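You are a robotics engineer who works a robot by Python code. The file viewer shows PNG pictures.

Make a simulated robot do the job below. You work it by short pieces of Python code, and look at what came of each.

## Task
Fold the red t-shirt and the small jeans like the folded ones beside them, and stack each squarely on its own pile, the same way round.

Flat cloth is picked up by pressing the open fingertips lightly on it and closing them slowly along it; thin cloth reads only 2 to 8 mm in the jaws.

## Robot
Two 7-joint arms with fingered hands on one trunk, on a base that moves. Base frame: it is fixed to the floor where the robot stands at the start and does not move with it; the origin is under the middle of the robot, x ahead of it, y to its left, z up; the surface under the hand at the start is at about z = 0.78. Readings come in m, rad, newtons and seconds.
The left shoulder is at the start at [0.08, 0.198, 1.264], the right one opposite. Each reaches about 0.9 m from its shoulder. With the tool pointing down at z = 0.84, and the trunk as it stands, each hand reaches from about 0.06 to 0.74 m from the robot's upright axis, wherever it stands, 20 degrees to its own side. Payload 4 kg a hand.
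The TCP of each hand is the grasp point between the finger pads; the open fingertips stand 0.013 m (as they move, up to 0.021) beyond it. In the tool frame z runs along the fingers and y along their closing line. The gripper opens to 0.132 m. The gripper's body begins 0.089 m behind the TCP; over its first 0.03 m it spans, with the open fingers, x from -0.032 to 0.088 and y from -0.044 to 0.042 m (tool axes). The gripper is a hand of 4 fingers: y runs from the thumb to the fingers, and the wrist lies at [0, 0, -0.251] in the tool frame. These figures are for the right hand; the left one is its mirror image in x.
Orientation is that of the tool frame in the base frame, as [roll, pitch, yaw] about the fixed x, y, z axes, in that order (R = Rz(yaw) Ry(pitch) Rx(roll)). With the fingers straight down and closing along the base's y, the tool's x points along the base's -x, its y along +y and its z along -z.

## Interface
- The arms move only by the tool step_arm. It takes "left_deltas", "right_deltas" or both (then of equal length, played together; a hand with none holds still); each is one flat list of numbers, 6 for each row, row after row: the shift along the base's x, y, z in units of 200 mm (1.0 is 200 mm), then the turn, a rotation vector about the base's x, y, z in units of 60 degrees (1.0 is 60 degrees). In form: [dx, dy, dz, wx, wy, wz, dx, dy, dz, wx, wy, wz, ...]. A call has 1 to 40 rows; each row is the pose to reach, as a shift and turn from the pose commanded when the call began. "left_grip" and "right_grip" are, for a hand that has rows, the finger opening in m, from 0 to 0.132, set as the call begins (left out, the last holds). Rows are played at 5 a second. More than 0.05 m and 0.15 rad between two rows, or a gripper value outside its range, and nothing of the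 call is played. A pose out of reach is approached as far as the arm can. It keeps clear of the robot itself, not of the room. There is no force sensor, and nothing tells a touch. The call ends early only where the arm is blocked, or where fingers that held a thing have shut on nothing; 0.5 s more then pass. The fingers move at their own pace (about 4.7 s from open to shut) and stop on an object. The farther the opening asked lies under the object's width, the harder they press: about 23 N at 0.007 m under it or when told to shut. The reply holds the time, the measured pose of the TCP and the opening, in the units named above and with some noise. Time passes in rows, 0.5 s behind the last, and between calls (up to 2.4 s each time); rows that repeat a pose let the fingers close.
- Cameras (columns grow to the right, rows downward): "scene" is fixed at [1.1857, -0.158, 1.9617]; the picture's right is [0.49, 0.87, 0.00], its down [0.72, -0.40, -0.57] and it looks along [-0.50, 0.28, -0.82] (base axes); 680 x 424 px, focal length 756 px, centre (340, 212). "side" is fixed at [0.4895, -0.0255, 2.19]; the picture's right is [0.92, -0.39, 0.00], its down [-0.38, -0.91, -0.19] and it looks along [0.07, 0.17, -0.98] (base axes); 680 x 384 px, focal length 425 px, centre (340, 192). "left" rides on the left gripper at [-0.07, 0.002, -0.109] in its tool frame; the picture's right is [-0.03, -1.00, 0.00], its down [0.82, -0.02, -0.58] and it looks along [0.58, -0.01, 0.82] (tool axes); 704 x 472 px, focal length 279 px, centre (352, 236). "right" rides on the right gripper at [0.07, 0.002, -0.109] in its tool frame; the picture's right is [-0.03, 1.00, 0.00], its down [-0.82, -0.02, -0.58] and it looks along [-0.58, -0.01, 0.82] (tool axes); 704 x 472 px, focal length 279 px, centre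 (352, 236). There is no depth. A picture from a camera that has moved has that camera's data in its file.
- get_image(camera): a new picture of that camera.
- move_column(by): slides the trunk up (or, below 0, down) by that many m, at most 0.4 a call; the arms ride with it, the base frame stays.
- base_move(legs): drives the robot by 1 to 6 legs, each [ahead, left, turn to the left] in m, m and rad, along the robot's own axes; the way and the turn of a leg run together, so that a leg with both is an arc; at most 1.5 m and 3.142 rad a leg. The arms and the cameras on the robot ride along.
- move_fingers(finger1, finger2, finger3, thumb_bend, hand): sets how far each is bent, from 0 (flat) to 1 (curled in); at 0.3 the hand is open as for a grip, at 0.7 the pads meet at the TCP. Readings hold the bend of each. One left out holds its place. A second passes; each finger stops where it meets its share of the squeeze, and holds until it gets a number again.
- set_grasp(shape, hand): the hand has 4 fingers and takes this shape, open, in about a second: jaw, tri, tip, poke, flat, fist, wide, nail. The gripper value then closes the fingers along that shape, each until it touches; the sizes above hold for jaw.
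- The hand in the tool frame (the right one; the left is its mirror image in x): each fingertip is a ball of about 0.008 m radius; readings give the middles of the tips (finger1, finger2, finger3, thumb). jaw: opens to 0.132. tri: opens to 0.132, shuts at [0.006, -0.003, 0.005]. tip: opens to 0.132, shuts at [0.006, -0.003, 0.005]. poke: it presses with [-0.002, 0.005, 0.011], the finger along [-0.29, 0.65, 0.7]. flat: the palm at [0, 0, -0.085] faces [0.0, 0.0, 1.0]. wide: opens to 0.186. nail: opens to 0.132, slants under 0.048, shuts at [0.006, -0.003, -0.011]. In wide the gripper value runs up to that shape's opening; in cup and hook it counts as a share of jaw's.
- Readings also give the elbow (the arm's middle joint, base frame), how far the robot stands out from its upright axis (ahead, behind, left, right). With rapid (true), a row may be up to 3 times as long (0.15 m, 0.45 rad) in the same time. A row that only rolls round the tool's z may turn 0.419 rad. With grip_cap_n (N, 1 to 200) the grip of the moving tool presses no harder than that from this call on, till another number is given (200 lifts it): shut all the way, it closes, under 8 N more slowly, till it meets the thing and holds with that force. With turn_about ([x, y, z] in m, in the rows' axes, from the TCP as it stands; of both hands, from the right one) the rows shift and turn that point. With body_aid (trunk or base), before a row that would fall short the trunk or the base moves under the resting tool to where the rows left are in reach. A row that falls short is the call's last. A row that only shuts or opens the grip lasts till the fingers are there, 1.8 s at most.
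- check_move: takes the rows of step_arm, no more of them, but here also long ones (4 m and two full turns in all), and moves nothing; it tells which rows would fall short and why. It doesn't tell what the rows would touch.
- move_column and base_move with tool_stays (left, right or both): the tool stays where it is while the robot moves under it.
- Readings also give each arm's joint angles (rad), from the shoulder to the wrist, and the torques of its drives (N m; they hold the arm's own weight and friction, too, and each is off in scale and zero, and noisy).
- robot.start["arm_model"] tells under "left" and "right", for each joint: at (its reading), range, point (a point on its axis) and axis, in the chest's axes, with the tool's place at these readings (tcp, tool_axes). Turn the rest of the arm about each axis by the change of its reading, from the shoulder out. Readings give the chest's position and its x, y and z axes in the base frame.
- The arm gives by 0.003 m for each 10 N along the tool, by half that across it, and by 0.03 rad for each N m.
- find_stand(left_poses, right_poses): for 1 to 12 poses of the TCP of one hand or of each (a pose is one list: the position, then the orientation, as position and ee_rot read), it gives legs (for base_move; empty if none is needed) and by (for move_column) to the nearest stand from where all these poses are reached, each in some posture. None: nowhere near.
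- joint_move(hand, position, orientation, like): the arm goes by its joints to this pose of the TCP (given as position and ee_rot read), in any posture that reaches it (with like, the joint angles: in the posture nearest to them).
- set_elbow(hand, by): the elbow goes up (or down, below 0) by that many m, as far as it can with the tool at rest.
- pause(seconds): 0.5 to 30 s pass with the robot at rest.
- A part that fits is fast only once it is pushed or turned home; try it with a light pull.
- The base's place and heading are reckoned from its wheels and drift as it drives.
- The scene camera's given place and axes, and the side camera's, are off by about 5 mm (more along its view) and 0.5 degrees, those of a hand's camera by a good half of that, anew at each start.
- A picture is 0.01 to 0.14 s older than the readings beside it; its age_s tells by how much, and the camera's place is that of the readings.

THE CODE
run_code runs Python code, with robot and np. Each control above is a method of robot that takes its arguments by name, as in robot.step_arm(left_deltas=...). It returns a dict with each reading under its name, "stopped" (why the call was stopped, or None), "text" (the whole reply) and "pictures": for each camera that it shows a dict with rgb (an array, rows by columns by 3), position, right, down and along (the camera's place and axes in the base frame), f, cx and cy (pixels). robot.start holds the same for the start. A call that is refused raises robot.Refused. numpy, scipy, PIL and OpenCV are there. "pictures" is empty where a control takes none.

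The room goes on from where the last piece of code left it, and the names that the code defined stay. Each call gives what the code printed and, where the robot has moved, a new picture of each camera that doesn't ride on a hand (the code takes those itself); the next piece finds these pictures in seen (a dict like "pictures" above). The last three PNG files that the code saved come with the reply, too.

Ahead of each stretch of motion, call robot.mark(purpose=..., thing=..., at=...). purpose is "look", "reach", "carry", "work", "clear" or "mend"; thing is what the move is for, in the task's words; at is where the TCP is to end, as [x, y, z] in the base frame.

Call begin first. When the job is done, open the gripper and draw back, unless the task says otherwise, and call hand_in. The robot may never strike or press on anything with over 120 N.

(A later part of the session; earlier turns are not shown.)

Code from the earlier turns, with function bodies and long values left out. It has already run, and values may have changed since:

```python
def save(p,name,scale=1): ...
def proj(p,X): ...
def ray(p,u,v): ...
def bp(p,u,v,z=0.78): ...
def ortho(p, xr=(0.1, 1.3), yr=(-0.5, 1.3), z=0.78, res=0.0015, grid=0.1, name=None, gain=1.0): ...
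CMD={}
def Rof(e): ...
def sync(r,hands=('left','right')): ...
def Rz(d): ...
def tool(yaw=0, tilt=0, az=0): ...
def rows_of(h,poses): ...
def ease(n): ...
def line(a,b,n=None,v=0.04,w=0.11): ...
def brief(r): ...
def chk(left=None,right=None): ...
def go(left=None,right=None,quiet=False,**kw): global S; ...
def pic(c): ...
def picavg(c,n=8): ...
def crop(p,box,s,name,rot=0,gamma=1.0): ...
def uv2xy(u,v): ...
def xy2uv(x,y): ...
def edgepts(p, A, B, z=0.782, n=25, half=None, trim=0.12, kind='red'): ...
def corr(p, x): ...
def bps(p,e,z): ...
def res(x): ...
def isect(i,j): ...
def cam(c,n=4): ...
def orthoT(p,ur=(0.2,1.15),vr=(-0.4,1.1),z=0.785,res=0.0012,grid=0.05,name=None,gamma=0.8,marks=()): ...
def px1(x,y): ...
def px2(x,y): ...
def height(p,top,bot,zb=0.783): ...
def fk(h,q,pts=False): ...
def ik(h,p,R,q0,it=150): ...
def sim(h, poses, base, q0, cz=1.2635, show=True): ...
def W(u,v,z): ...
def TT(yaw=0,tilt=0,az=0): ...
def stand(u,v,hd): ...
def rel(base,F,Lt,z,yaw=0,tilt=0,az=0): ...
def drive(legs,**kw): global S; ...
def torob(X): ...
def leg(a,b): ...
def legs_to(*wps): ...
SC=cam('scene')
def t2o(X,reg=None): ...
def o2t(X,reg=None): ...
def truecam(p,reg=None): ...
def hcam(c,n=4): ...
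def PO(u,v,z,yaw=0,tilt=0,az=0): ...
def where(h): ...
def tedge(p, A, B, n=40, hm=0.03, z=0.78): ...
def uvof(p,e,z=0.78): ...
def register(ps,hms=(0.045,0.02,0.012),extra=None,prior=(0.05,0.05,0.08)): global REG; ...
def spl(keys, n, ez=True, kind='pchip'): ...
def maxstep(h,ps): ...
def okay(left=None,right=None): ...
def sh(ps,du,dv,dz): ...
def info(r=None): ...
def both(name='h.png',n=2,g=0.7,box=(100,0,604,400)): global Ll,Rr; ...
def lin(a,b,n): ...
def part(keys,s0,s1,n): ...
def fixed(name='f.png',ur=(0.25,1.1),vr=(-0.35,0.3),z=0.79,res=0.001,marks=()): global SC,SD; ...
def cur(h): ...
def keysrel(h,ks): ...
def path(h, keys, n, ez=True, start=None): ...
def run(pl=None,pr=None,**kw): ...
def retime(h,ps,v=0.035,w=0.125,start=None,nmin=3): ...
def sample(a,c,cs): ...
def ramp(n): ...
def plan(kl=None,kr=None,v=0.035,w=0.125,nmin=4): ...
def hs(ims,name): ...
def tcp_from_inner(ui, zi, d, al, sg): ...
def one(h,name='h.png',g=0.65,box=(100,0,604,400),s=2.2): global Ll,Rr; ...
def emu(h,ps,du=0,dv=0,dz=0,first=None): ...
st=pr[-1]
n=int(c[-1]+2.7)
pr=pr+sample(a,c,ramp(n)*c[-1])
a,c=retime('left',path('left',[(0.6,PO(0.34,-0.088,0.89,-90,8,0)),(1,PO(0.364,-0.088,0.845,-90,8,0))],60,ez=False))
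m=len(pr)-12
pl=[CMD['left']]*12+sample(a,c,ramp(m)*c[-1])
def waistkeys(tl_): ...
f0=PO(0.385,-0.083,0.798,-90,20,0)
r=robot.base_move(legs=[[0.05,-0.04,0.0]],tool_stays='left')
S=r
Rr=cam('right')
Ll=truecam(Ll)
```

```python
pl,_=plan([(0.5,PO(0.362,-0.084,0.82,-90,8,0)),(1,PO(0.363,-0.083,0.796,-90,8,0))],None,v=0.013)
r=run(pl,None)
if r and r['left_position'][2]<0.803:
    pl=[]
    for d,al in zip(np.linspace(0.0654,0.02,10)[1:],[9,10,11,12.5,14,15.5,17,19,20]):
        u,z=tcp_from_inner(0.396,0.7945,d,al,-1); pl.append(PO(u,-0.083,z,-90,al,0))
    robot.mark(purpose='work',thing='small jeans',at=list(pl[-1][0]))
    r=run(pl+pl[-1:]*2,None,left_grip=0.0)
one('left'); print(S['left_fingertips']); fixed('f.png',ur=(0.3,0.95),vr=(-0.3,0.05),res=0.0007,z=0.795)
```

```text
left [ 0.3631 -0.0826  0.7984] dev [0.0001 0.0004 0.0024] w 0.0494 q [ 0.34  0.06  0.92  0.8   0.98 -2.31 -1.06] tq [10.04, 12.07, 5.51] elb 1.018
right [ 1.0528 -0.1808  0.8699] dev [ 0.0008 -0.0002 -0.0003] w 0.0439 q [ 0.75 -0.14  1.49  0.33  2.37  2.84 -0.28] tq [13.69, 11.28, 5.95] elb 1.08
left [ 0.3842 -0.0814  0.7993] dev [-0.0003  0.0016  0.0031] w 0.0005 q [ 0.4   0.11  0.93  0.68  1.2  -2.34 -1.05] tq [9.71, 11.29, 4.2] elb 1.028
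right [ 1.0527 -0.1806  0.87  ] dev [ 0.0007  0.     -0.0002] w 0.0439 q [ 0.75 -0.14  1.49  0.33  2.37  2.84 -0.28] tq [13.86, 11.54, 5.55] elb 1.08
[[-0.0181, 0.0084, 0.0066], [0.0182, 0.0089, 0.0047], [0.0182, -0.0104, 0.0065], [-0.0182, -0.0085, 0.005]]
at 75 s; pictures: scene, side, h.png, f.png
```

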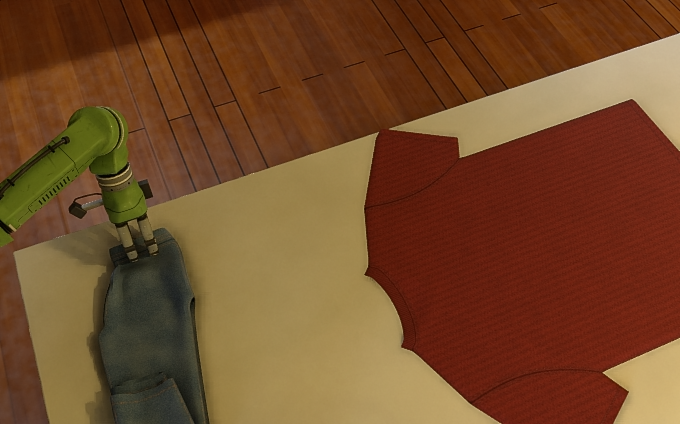

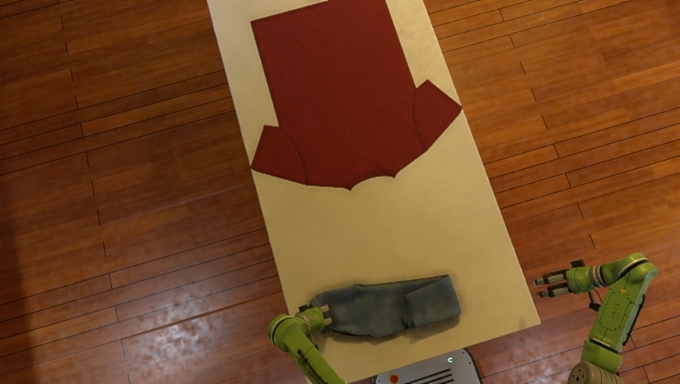

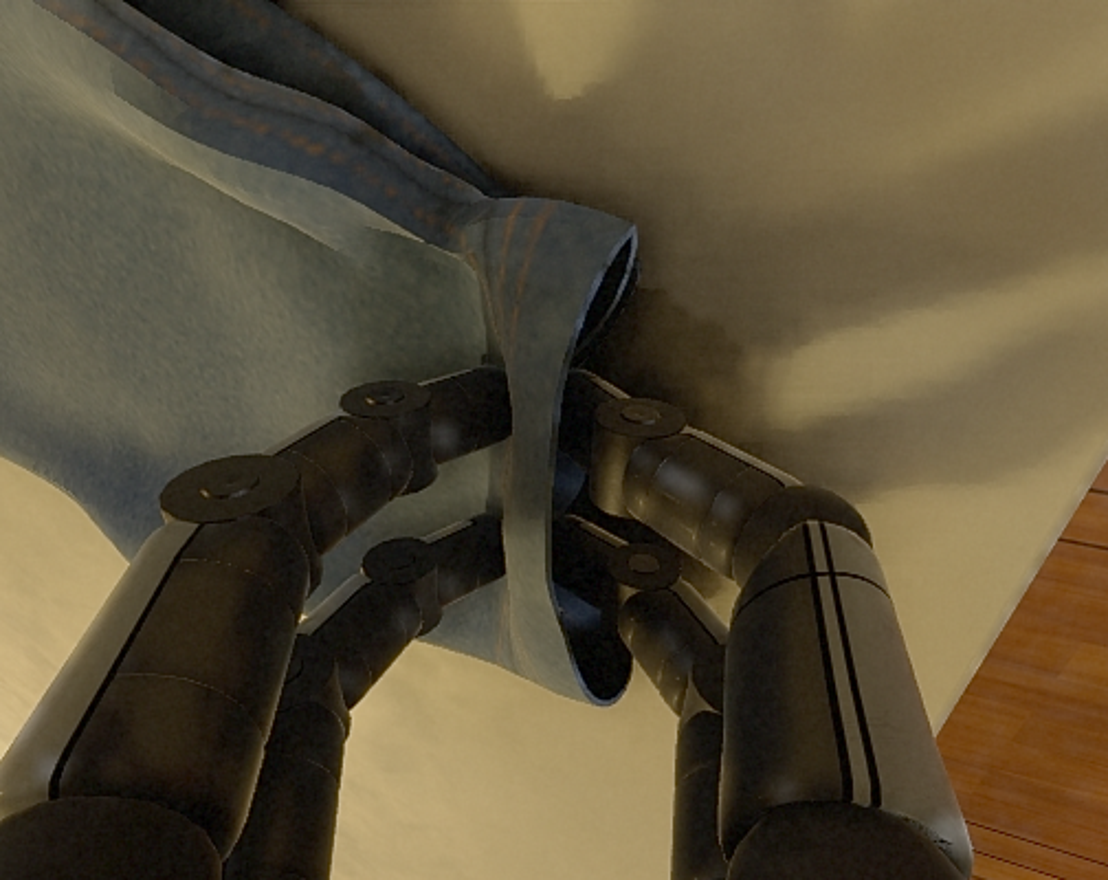

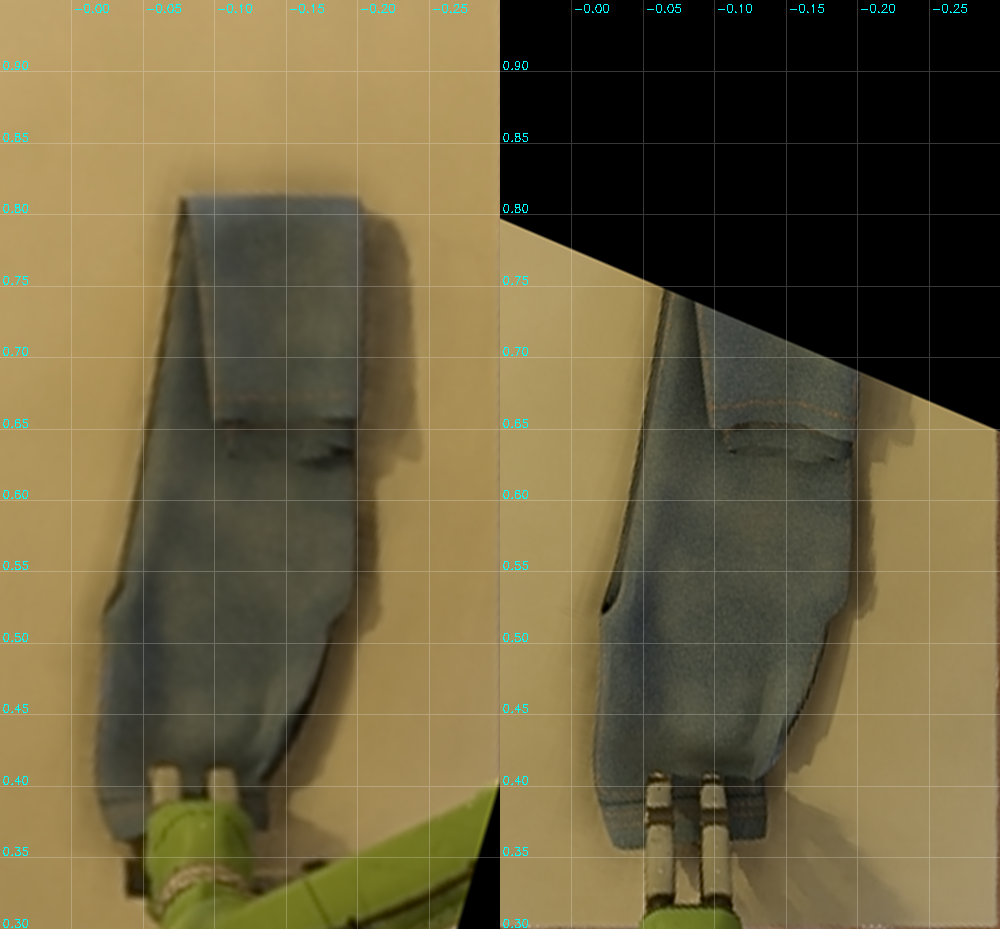

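```python
pl,_=plan([(0.2,PO(0.395,-0.083,0.83,-90,17,0)),(0.58,PO(0.465,-0.083,0.905,-90,10,0)),(1,PO(0.575,-0.083,0.952,-90,3,180))],None,v=0.022,w=0.1)
robot.mark(purpose='work',thing='small jeans',at=list(PO(0.78,-0.083,0.845)[0]))
r=run(pl,None)
one('left',box=(0,0,704,400),s=1.7); fixed('f.png',ur=(0.3,0.95),vr=(-0.3,0.05),res=0.0007,z=0.795); crop(SC,(40,190,300,424),4,'scene.png',0,0.7)
```

```text
left [ 0.5757 -0.082   0.9516] dev [ 0.0009  0.0009 -0.0004] w 0.001 q [-0.22 -0.04  1.59  0.45  1.07 -2.67 -0.27] tq [11.62, 14.72, 6.16] elb 1.112
right [ 1.053  -0.1801  0.8696] dev [ 0.0011  0.0004 -0.0006] w 0.0439 q [ 0.75 -0.14  1.49  0.33  2.37  2.84 -0.28] tq [13.35, 11.09, 6.33] elb 1.08
at 79 s; pictures: scene, side, h.png, f.png, scene.png
```

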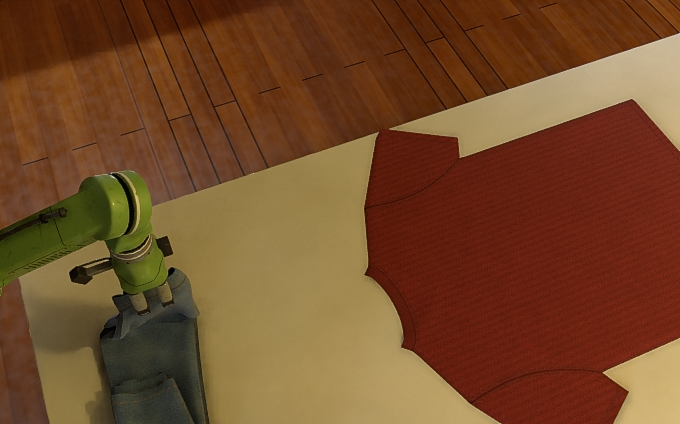

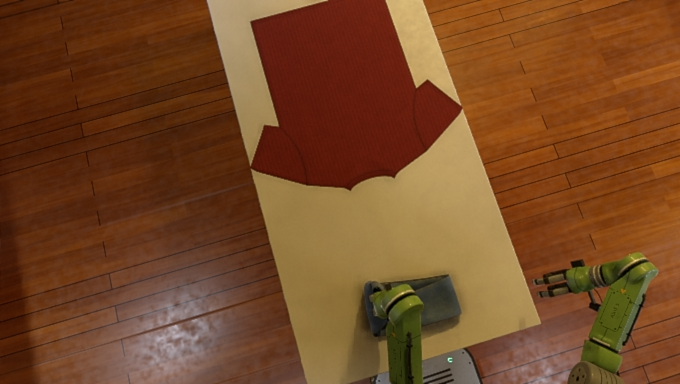

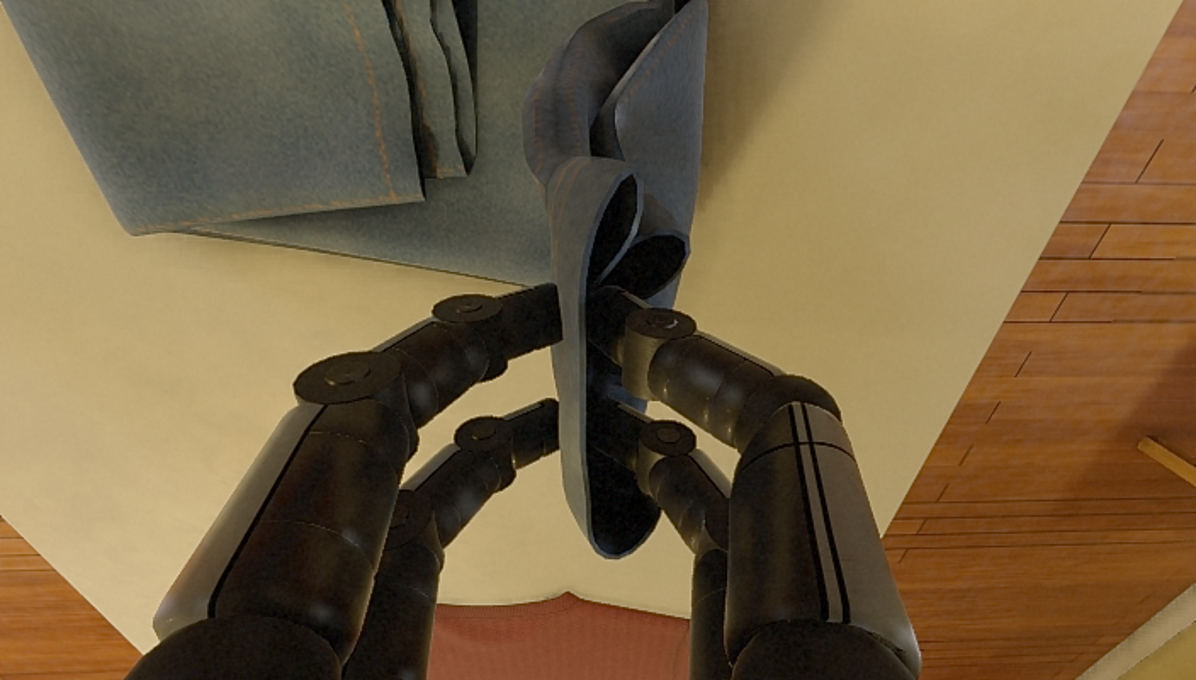

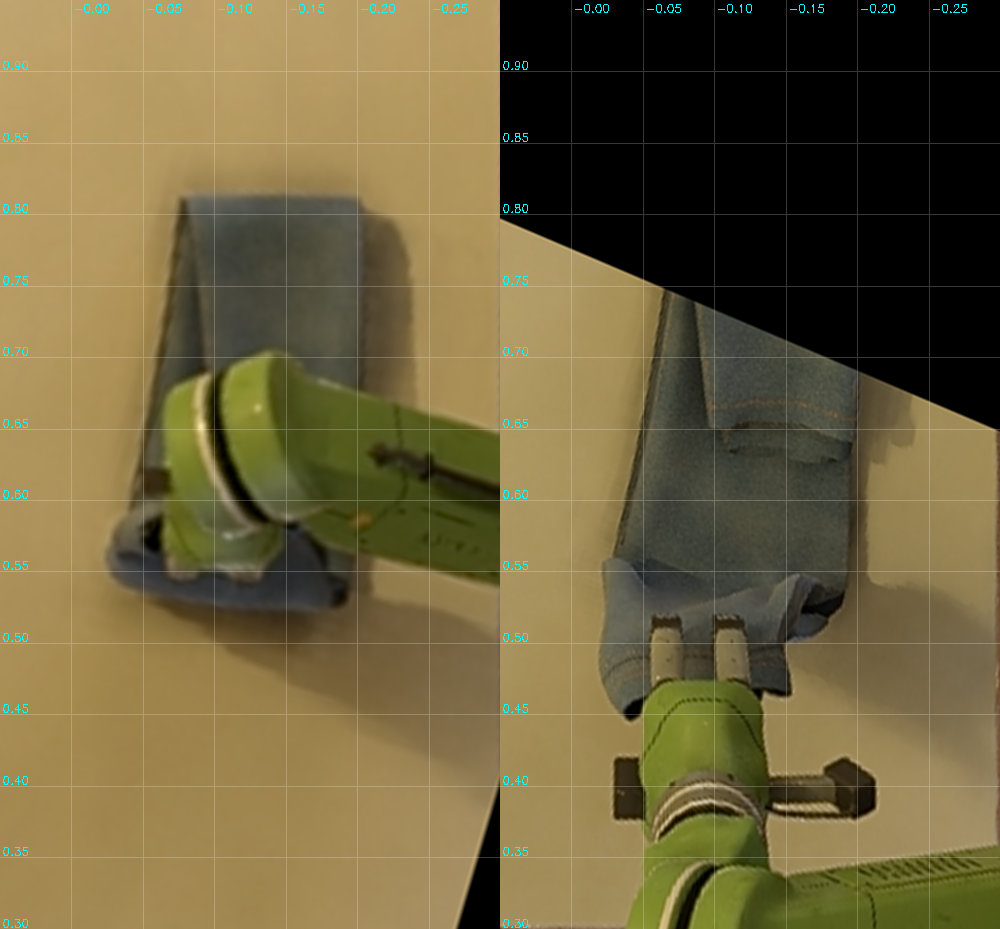

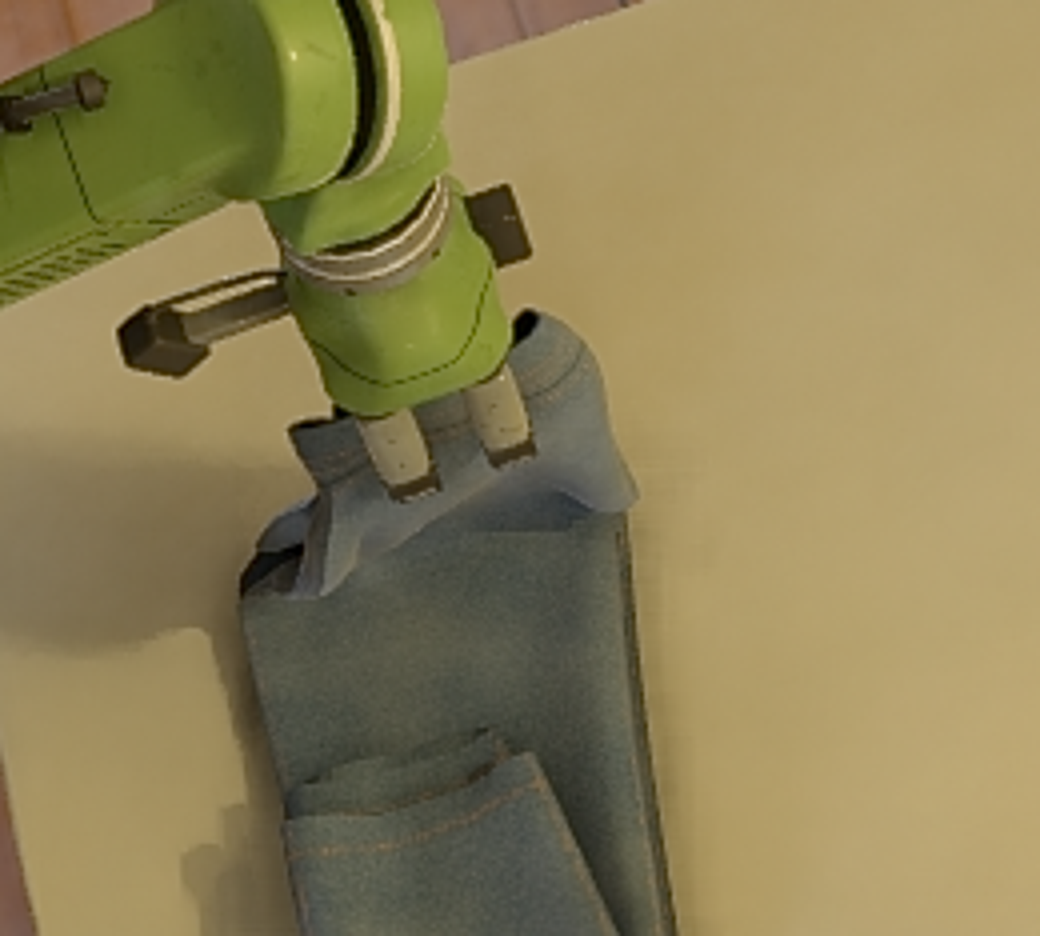

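```python
pl,_=plan([(0.25,PO(0.635,-0.084,0.95,-90,8,180)),(0.62,PO(0.715,-0.084,0.908,-90,17,180)),(1,PO(0.78,-0.084,0.843,-90,25,180))],None,v=0.02,w=0.1)
r=run(pl,None)
one('left',box=(0,0,704,400),s=1.7); fixed('f.png',ur=(0.45,0.95),vr=(-0.3,0.05),res=0.0006,z=0.81); Rr=hcam('right'); crop(Rr,(400,40,704,300),4,'c1.png',90,0.7)
```

```text
left [ 0.7801 -0.0831  0.8422] dev [ 0.0002  0.0009 -0.0008] w 0.0013 q [-0.74  0.74  0.59  0.22  0.51 -2.31 -0.05] tq [18.42, 14.36, 6.54] elb 1.116
right [ 1.0532 -0.1802  0.8696] dev [ 0.0012  0.0003 -0.0006] w 0.0439 q [ 0.75 -0.15  1.51  0.32  2.36  2.85 -0.29] tq [13.9, 11.56, 5.25] elb 1.08
at 83 s; pictures: scene, side, h.png, f.png, c1.png
```

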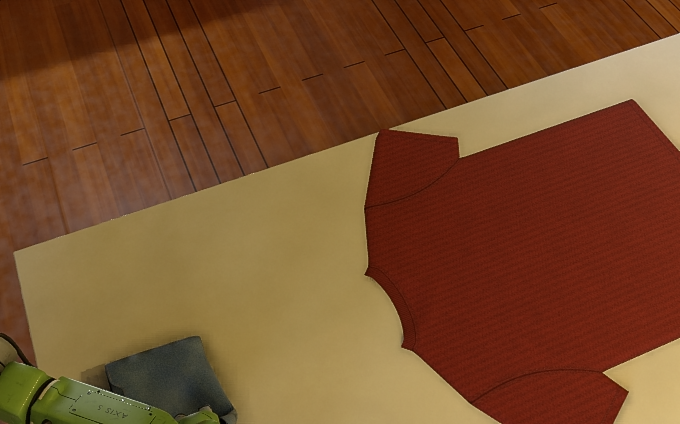

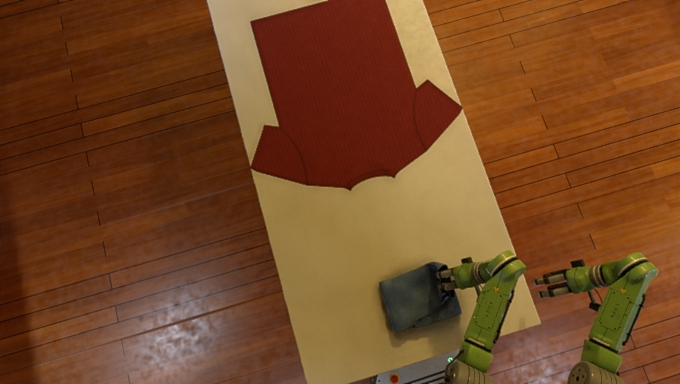

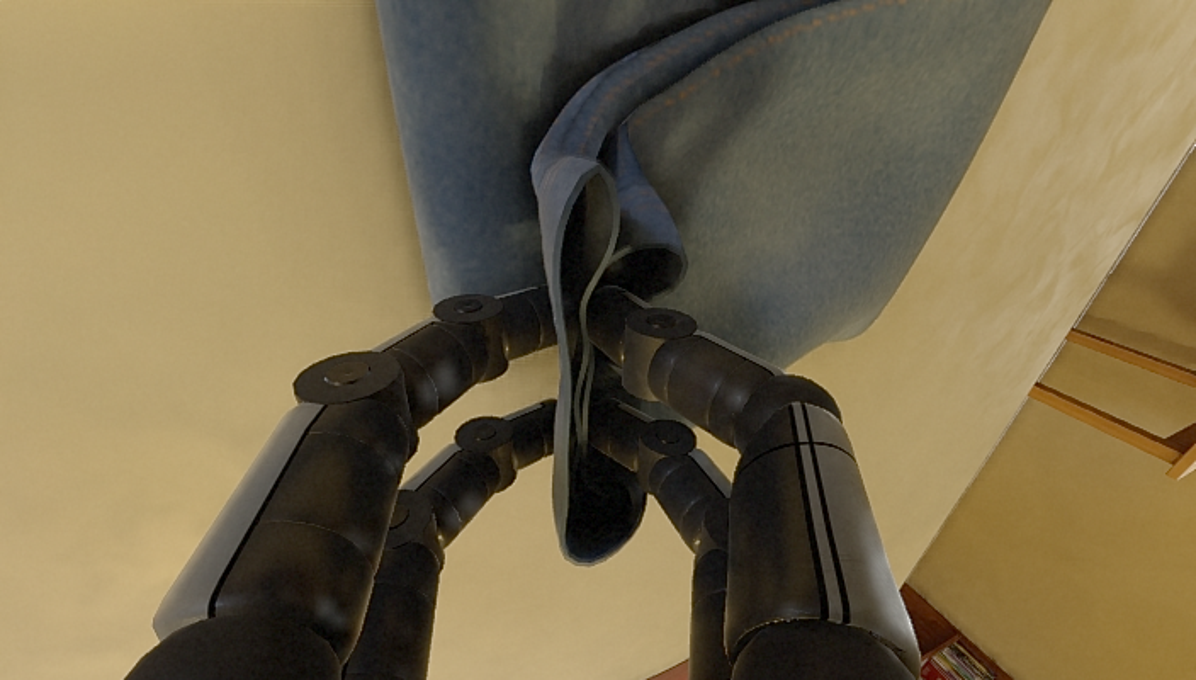

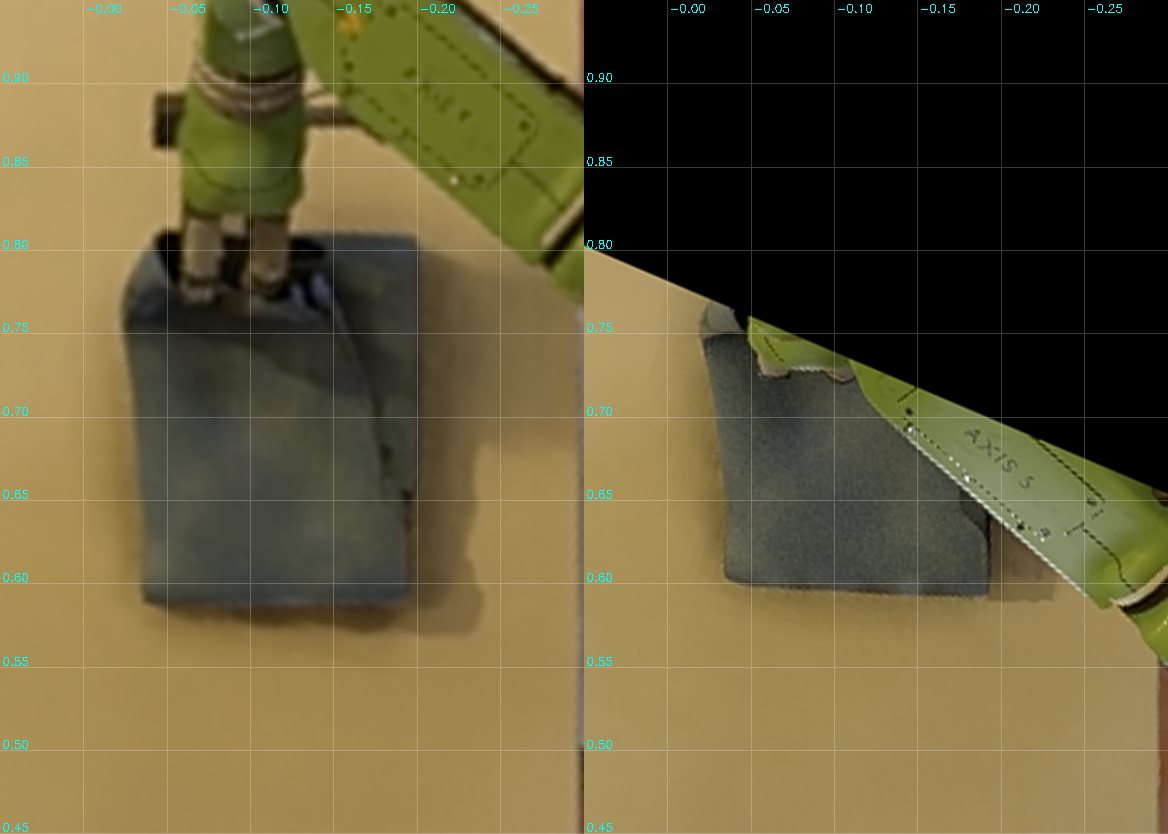

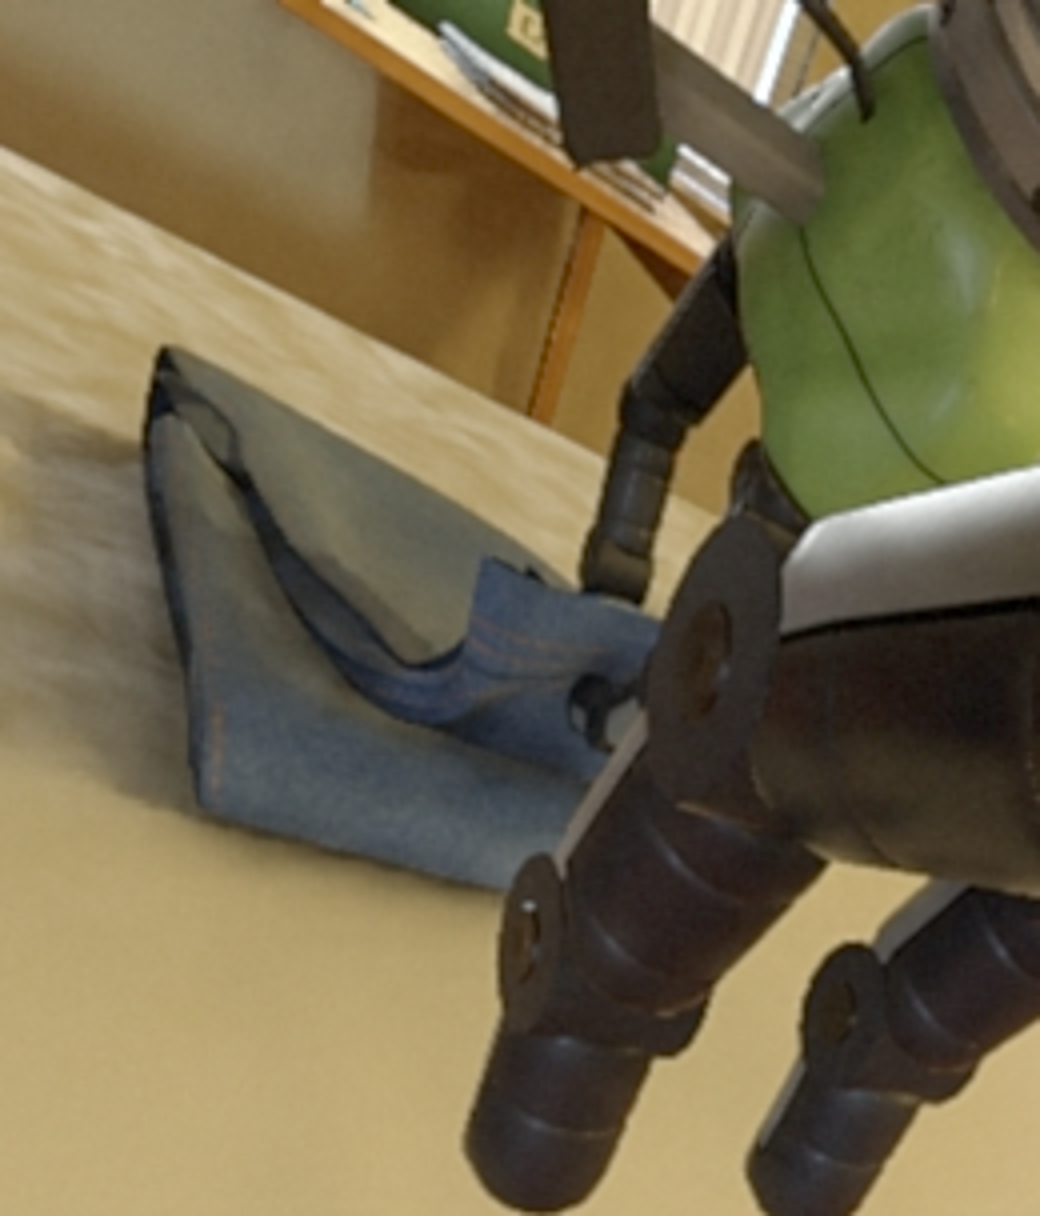

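```python
def chain(h,pre,keys,v=0.04,w=0.12):
    st=pre[-1] if pre else CMD[h]
    a,c=retime(h,path(h,keys,100,ez=False,start=st),v=v,w=w,start=st); n=int(c[-1]+2.7)
    return list(pre)+sample(a,c,ramp(n)*c[-1])
def delayed(h,k,n,keys):
    a,c=retime(h,path(h,keys,100,ez=False)); return [CMD[h]]*k+sample(a,c,ramp(n-k)*c[-1])
pre=path('left',[(0.4,PO(0.783,-0.084,0.846,-90,25,180)),(1,PO(0.81,-0.084,0.866,-90,22,180))],7,ez=False)
pl=chain('left',pre,[(0.15,PO(0.805,-0.088,0.905,-90,14,180)),(0.55,PO(0.66,-0.105,0.91,-90,18,0)),(0.82,PO(0.575,-0.115,0.88,-90,45,0)),(1,PO(0.565,-0.115,0.845,-90,55,0))])
pr=delayed('right',13,len(pl),[(0.6,PO(0.92,-0.135,0.868,90,48,180)),(1,PO(0.848,-0.115,0.85,90,55,180))])
print(len(pl))
robot.mark(purpose='reach',thing='small jeans',at=list(pl[-1][0]))
r=run(pl,pr,left_grip=0.056,right_grip=0.062)
if r: both(box=(0,0,704,400)); fixed('f.png',ur=(0.45,0.95),vr=(-0.3,0.05),res=0.0006,z=0.81)
```

```text
23
['right hand would fall short: row 23 (row 23: joint 5, 6 at its end (1 is at the shoulder); short by 0.007 m and 0.017 rad; another posture of the arm reaches the last pos']
at 83 s; pictures: scene, side
```

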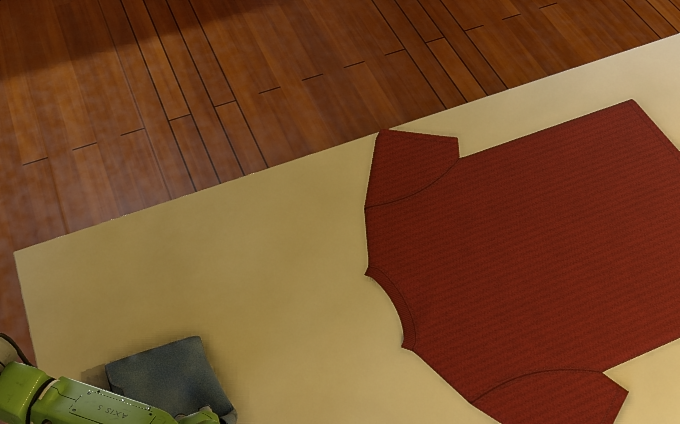

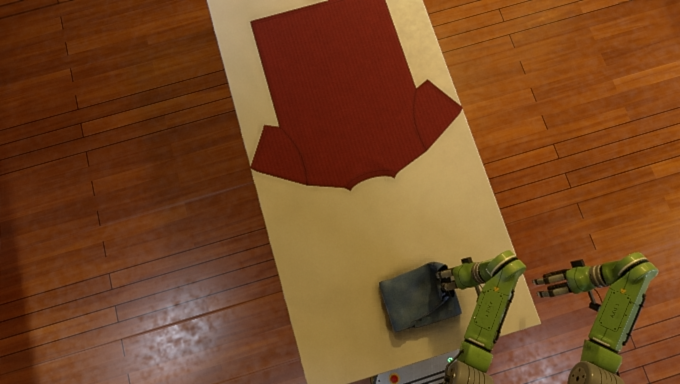

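```python
BE=46
pl=chain('left',pre,[(0.15,PO(0.805,-0.088,0.905,-90,14,180)),(0.55,PO(0.66,-0.105,0.91,-90,16,0)),(0.82,PO(0.58,-0.115,0.885,-90,38,0)),(1,PO(0.572,-0.115,0.848,-90,BE,0))])
pr=delayed('right',13,len(pl),[(0.6,PO(0.92,-0.135,0.868,90,42,180)),(1,PO(0.842,-0.115,0.855,90,BE,180))])
ex=[PO(0.825,-0.115,0.82,90,BE,180),PO(0.795,-0.115,0.80,90,BE,180),PO(0.80,-0.115,0.84,90,BE,180),PO(0.80,-0.115,0.88,90,BE,180)]
print(okay(None,pr+ex))
r=run(pl,pr,left_grip=0.056,right_grip=0.062)
if r: both(box=(0,0,704,400)); fixed('f.png',ur=(0.45,0.95),vr=(-0.3,0.05),res=0.0006,z=0.81)
```

```text
['right hand would fall short: row 23, 24, 25 (row 23: joint 5 at its end (1 is at the shoulder); short by 0.009 m and 0.0 rad; another posture of the arm reaches the last ']
left [ 0.5714 -0.1142  0.8477] dev [-0.0005  0.0009 -0.0003] w 0.0564 q [ 0.23 -0.28  1.4   0.51  1.6  -2.25 -0.91] tq [8.69, 13.97, 6.1] elb 1.043
right [ 0.8419 -0.1147  0.8549] dev [-0.0001  0.0003 -0.0001] w 0.0616 q [ 0.33 -0.09  0.8   1.16  2.88  2.66  0.46] tq [12.3, 9.85, 5.51] elb 0.974
at 88 s; pictures: scene, side, h.png, f.png
```

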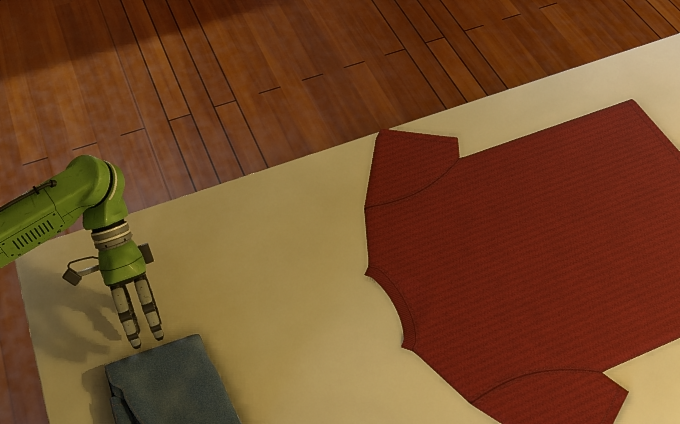

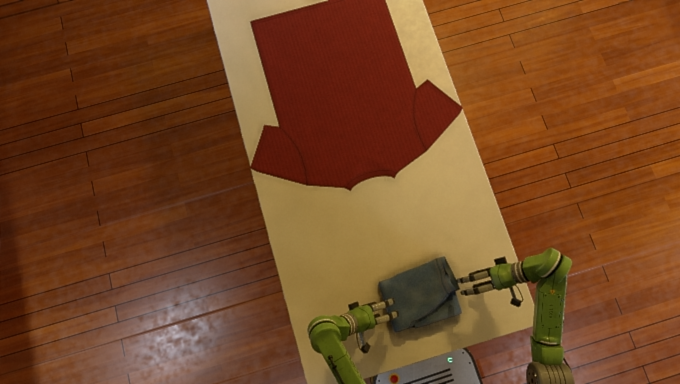

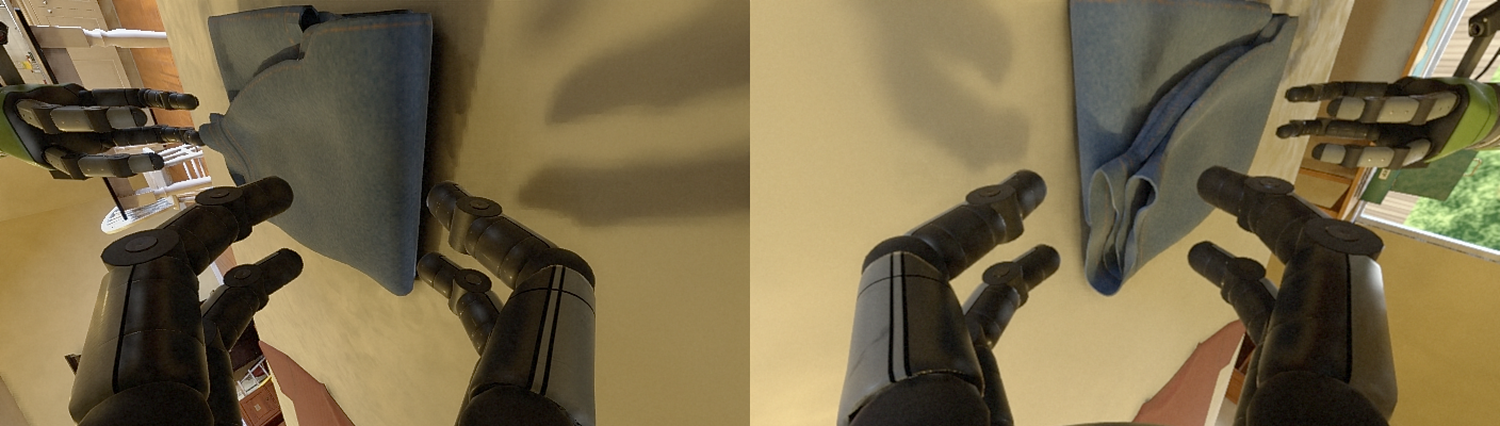

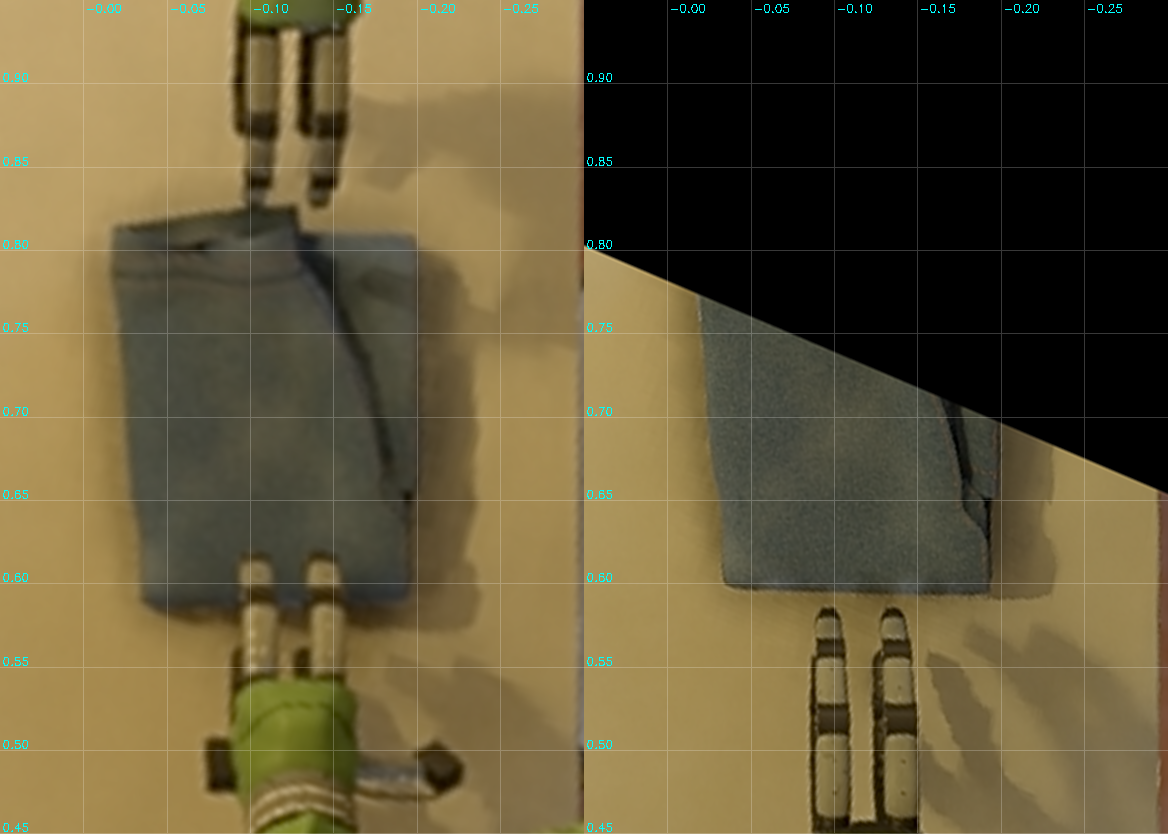

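```python
for dz in (0,0.03,0.06,0.09):
    for be in (42,46,50,54):
        ps=[PO(0.83,-0.115,0.83,90,be,180),PO(0.812,-0.115,0.817,90,be,180),PO(0.805,-0.115,0.805,90,be-8,180),PO(0.80,-0.115,0.80,90,be-15,180)]
        ps=sh(ps,0,0,dz); o=okay(None,line(CMD['right'],ps[0],n=6)+ps[1:]); print(dz,be,o if o=='ok' else o[0][29:120])
```

```text
0 42 ok
0 46 row 7 (row 7: joint 5 at its end (1 is at the shoulder); short by 0.018 m and 0.0 rad; anot
0 50 row 5, 6, 7, 8 (row 5: joint 5 at its end (1 is at the shoulder); short by 0.006 m and 0.01
0 54 row 4, 5, 6, 7, 8, 9 (row 4: joint 5 at its end (1 is at the shoulder); short by 0.006 m an
0.03 42 ok
0.03 46 ok
0.03 50 row 7 (row 7: joint 5 at its end (1 is at the shoulder); short by 0.017 m and 0.0 rad; anot
0.03 54 row 6, 7, 8 (row 6: joint 5, 6 at its end (1 is at the shoulder); short by 0.003 m and 0.03
0.06 42 ok
0.06 46 ok
0.06 50 ok
0.06 54 row 6, 7 (row 6: joint 5, 6 at its end (1 is at the shoulder); short by 0.004 m and 0.035 r
0.09 42 ok
0.09 46 ok
0.09 50 ok
0.09 54 row 6, 7 (row 6: joint 5, 6 at its end (1 is at the shoulder); short by 0.008 m and 0.035 r
at 88 s; pictures: scene, side
```

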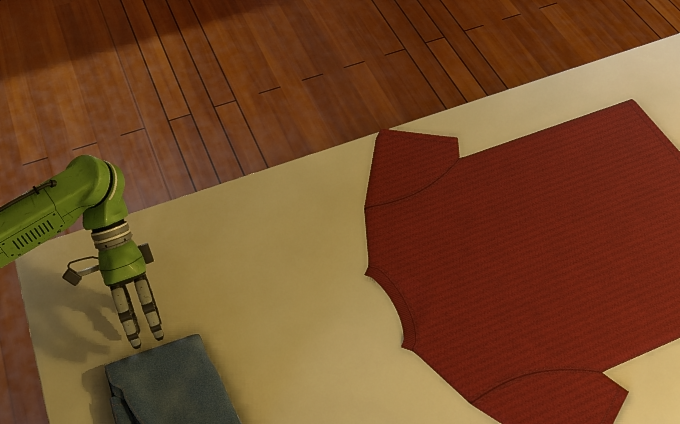

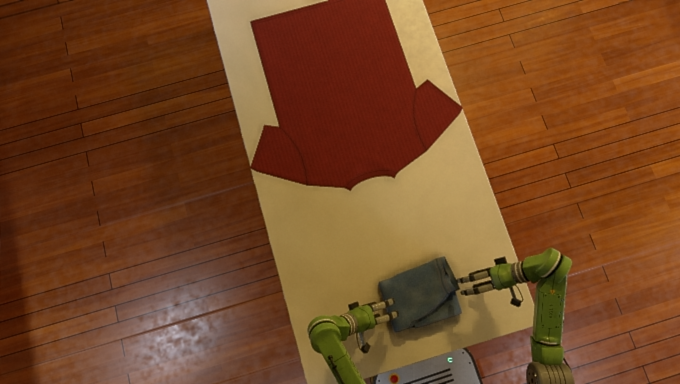

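```python
def from_lower(ul,zl,d,be,sg):
    a=np.radians(be); zt=np.array([-sg*np.sin(a),-np.cos(a)]); e=np.array([sg*np.cos(a),-np.sin(a)])
    return np.array([ul,zl])-d/2*e-0.005*zt
def PL(ul,zl,d,be,v=-0.115): u,z=from_lower(ul,zl,d,be,-1); return PO(u,v,z,-90,be,0)
def PR(ul,zl,d,be,v=-0.115): u,z=from_lower(ul,zl,d,be,1); return PO(u,v,z,90,be,180)
robot.mark(purpose='reach',thing='small jeans',at=list(PR(0.824,0.788,0.078,45)[0]))
r=robot.move_column(by=-0.026); S=r; sync(r); print(where('left'),where('right'))
pl,pr=plan([(0.5,PL(0.562,0.7895,0.0724,47)),(1,PL(0.576,0.788,0.0724,48))],[(0.5,PR(0.845,0.7895,0.0776,45.5)),(1,PR(0.824,0.788,0.0776,45))],v=0.012)
r=run(pl,pr)
if r: both(box=(100,0,604,330)); print(r['left_fingertips'],r['right_fingertips'])
```

```text
[ 0.5714 -0.1145  0.8217] [ 0.8422 -0.115   0.8288]
left [ 0.5971 -0.1146  0.818 ] dev [ 0.0007  0.0003 -0.0002] w 0.0556 q [ 0.19 -0.3   1.4   0.52  1.59 -2.18 -0.92] tq [8.15, 13.53, 5.72] elb 1.012
right [ 0.7999 -0.1148  0.8192] dev [-0.0002  0.0003  0.0002] w 0.0611 q [0.23 0.18 0.18 1.64 2.88 2.69 0.61] tq [12.38, 7.34, 5.48] elb 0.906
[[-0.0187, 0.0358, 0.0049], [0.0178, 0.0356, 0.0049], [0.0175, -0.0347, 0.0053], [-0.0177, -0.0351, 0.0049]] [[0.0171, 0.039, 0.0053], [-0.0189, 0.0379, 0.0043], [-0.0172, -0.0383, 0.0051], [0.0184, -0.0383, 0.005]]
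at 91 s; pictures: scene, side, h.png
```

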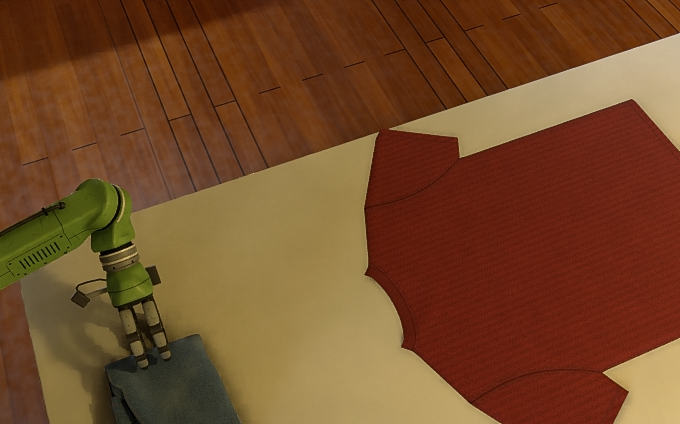

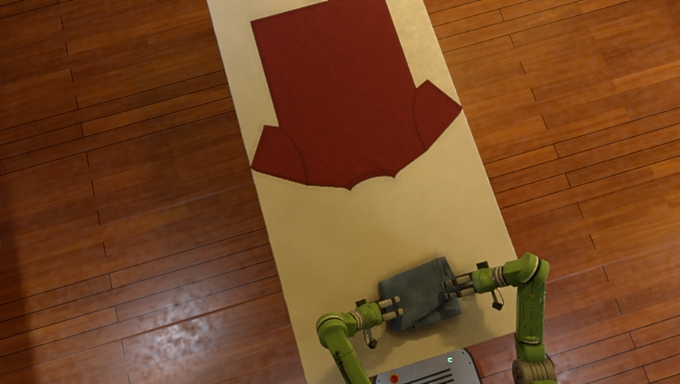

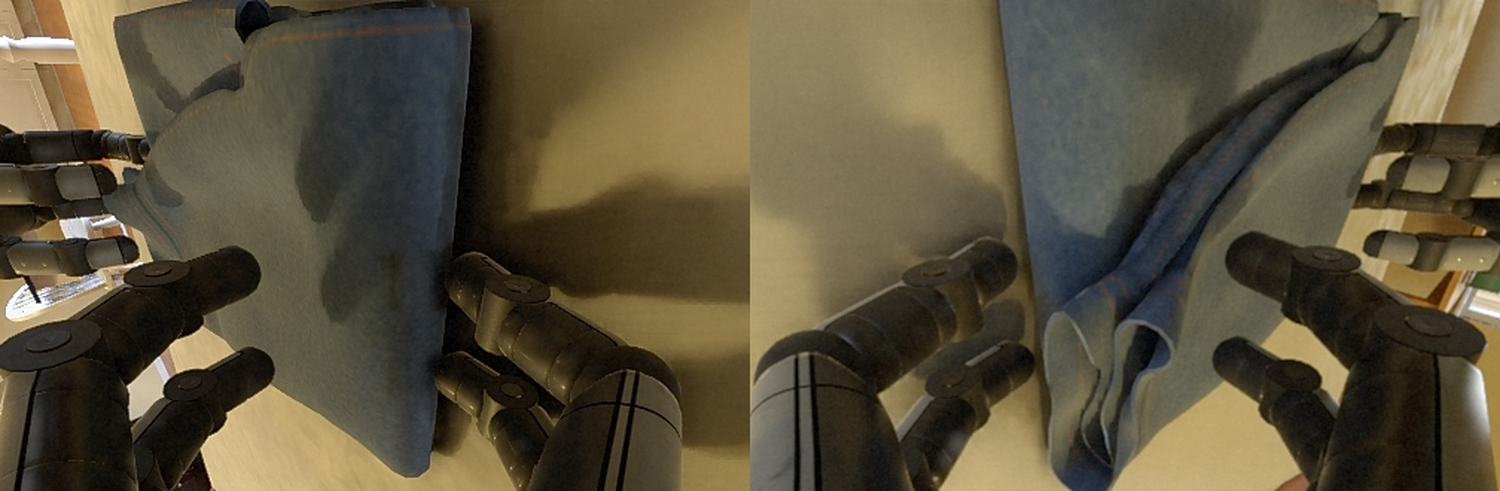

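```python
pl=[];pr=[]
for i in range(1,13):
    dl=max(0.019,0.0716-0.0056*i); dr=max(0.019,0.0771-0.0056*i); t=min(1,i/10.5)
    pl.append(PL(0.576+0.027*t,0.7868,dl,48-10*t**2)); pr.append(PR(0.824-0.029*t,0.7868,dr,45-11*t**2))
robot.mark(purpose='carry',thing='small jeans',at=list(pr[-1][0]))
r=run(pl+pl[-1:],pr+pr[-1:],left_grip=0.0,right_grip=0.0)
if r: both(box=(100,0,604,330)); print(r['left_fingertips'],r['right_fingertips']); fixed('f.png',ur=(0.45,0.95),vr=(-0.3,0.05),res=0.0006,z=0.81)
```

```text
['right hand would fall short: row 1, 2, 3 (row 1: joint 5 at its end (1 is at the shoulder); short by 0.004 m and 0.0 rad; another posture of the arm reaches the last pose']
at 91 s; pictures: scene, side
```

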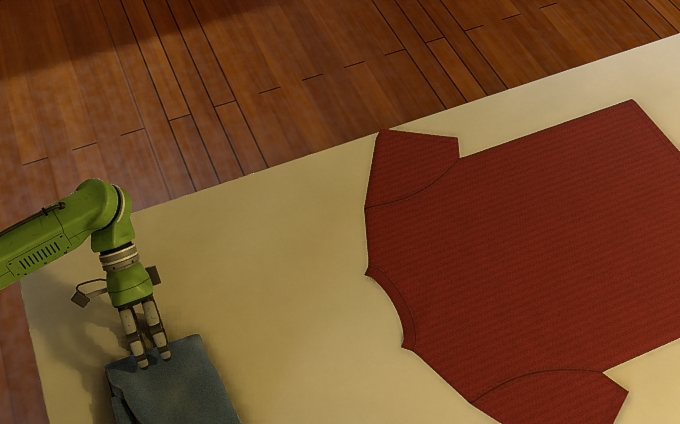

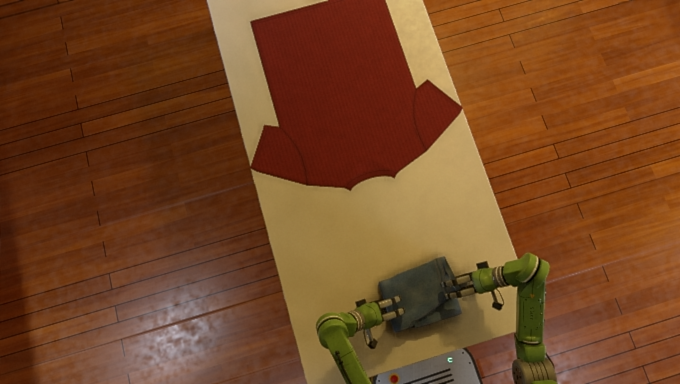

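```python
pl=[];pr=[]
for i in range(1,13):
    dl=max(0.019,0.0716-0.0056*i); dr=max(0.019,0.0771-0.0056*i); t=min(1,i/10.5)
    pl.append(PL(0.576+0.027*t,0.7868,dl,48-10*t**2)); pr.append(PR(0.824-0.029*t,0.7868,dr,44-10*t))
r=run(pl+pl[-1:],pr+pr[-1:],left_grip=0.0,right_grip=0.0)
if r: both(box=(100,0,604,330)); print(r['left_fingertips'],r['right_fingertips']); fixed('f.png',ur=(0.45,0.95),vr=(-0.3,0.05),res=0.0006,z=0.81)
```

```text
left [ 0.6083 -0.1145  0.7985] dev [0.001  0.0004 0.0019] w 0.0021 q [ 0.09 -0.34  1.4   0.6   1.38 -2.09 -0.89] tq [6.35, 11.37, 4.44] elb 1.007
right [ 0.7889 -0.1146  0.8003] dev [-0.001   0.0005  0.004 ] w 0.0088 q [0.12 0.16 0.2  1.67 2.71 2.65 0.66] tq [8.53, 4.27, 2.88] elb 0.906
[[-0.017, 0.0127, 0.0056], [0.0177, 0.0129, 0.0058], [0.0182, -0.0072, 0.0041], [-0.0189, -0.0071, 0.0047]] [[0.0179, 0.015, 0.0055], [-0.0182, 0.0165, 0.0052], [-0.0177, -0.0081, 0.0035], [0.0174, -0.0066, 0.0042]]
at 96 s; pictures: scene, side, h.png, f.png
```

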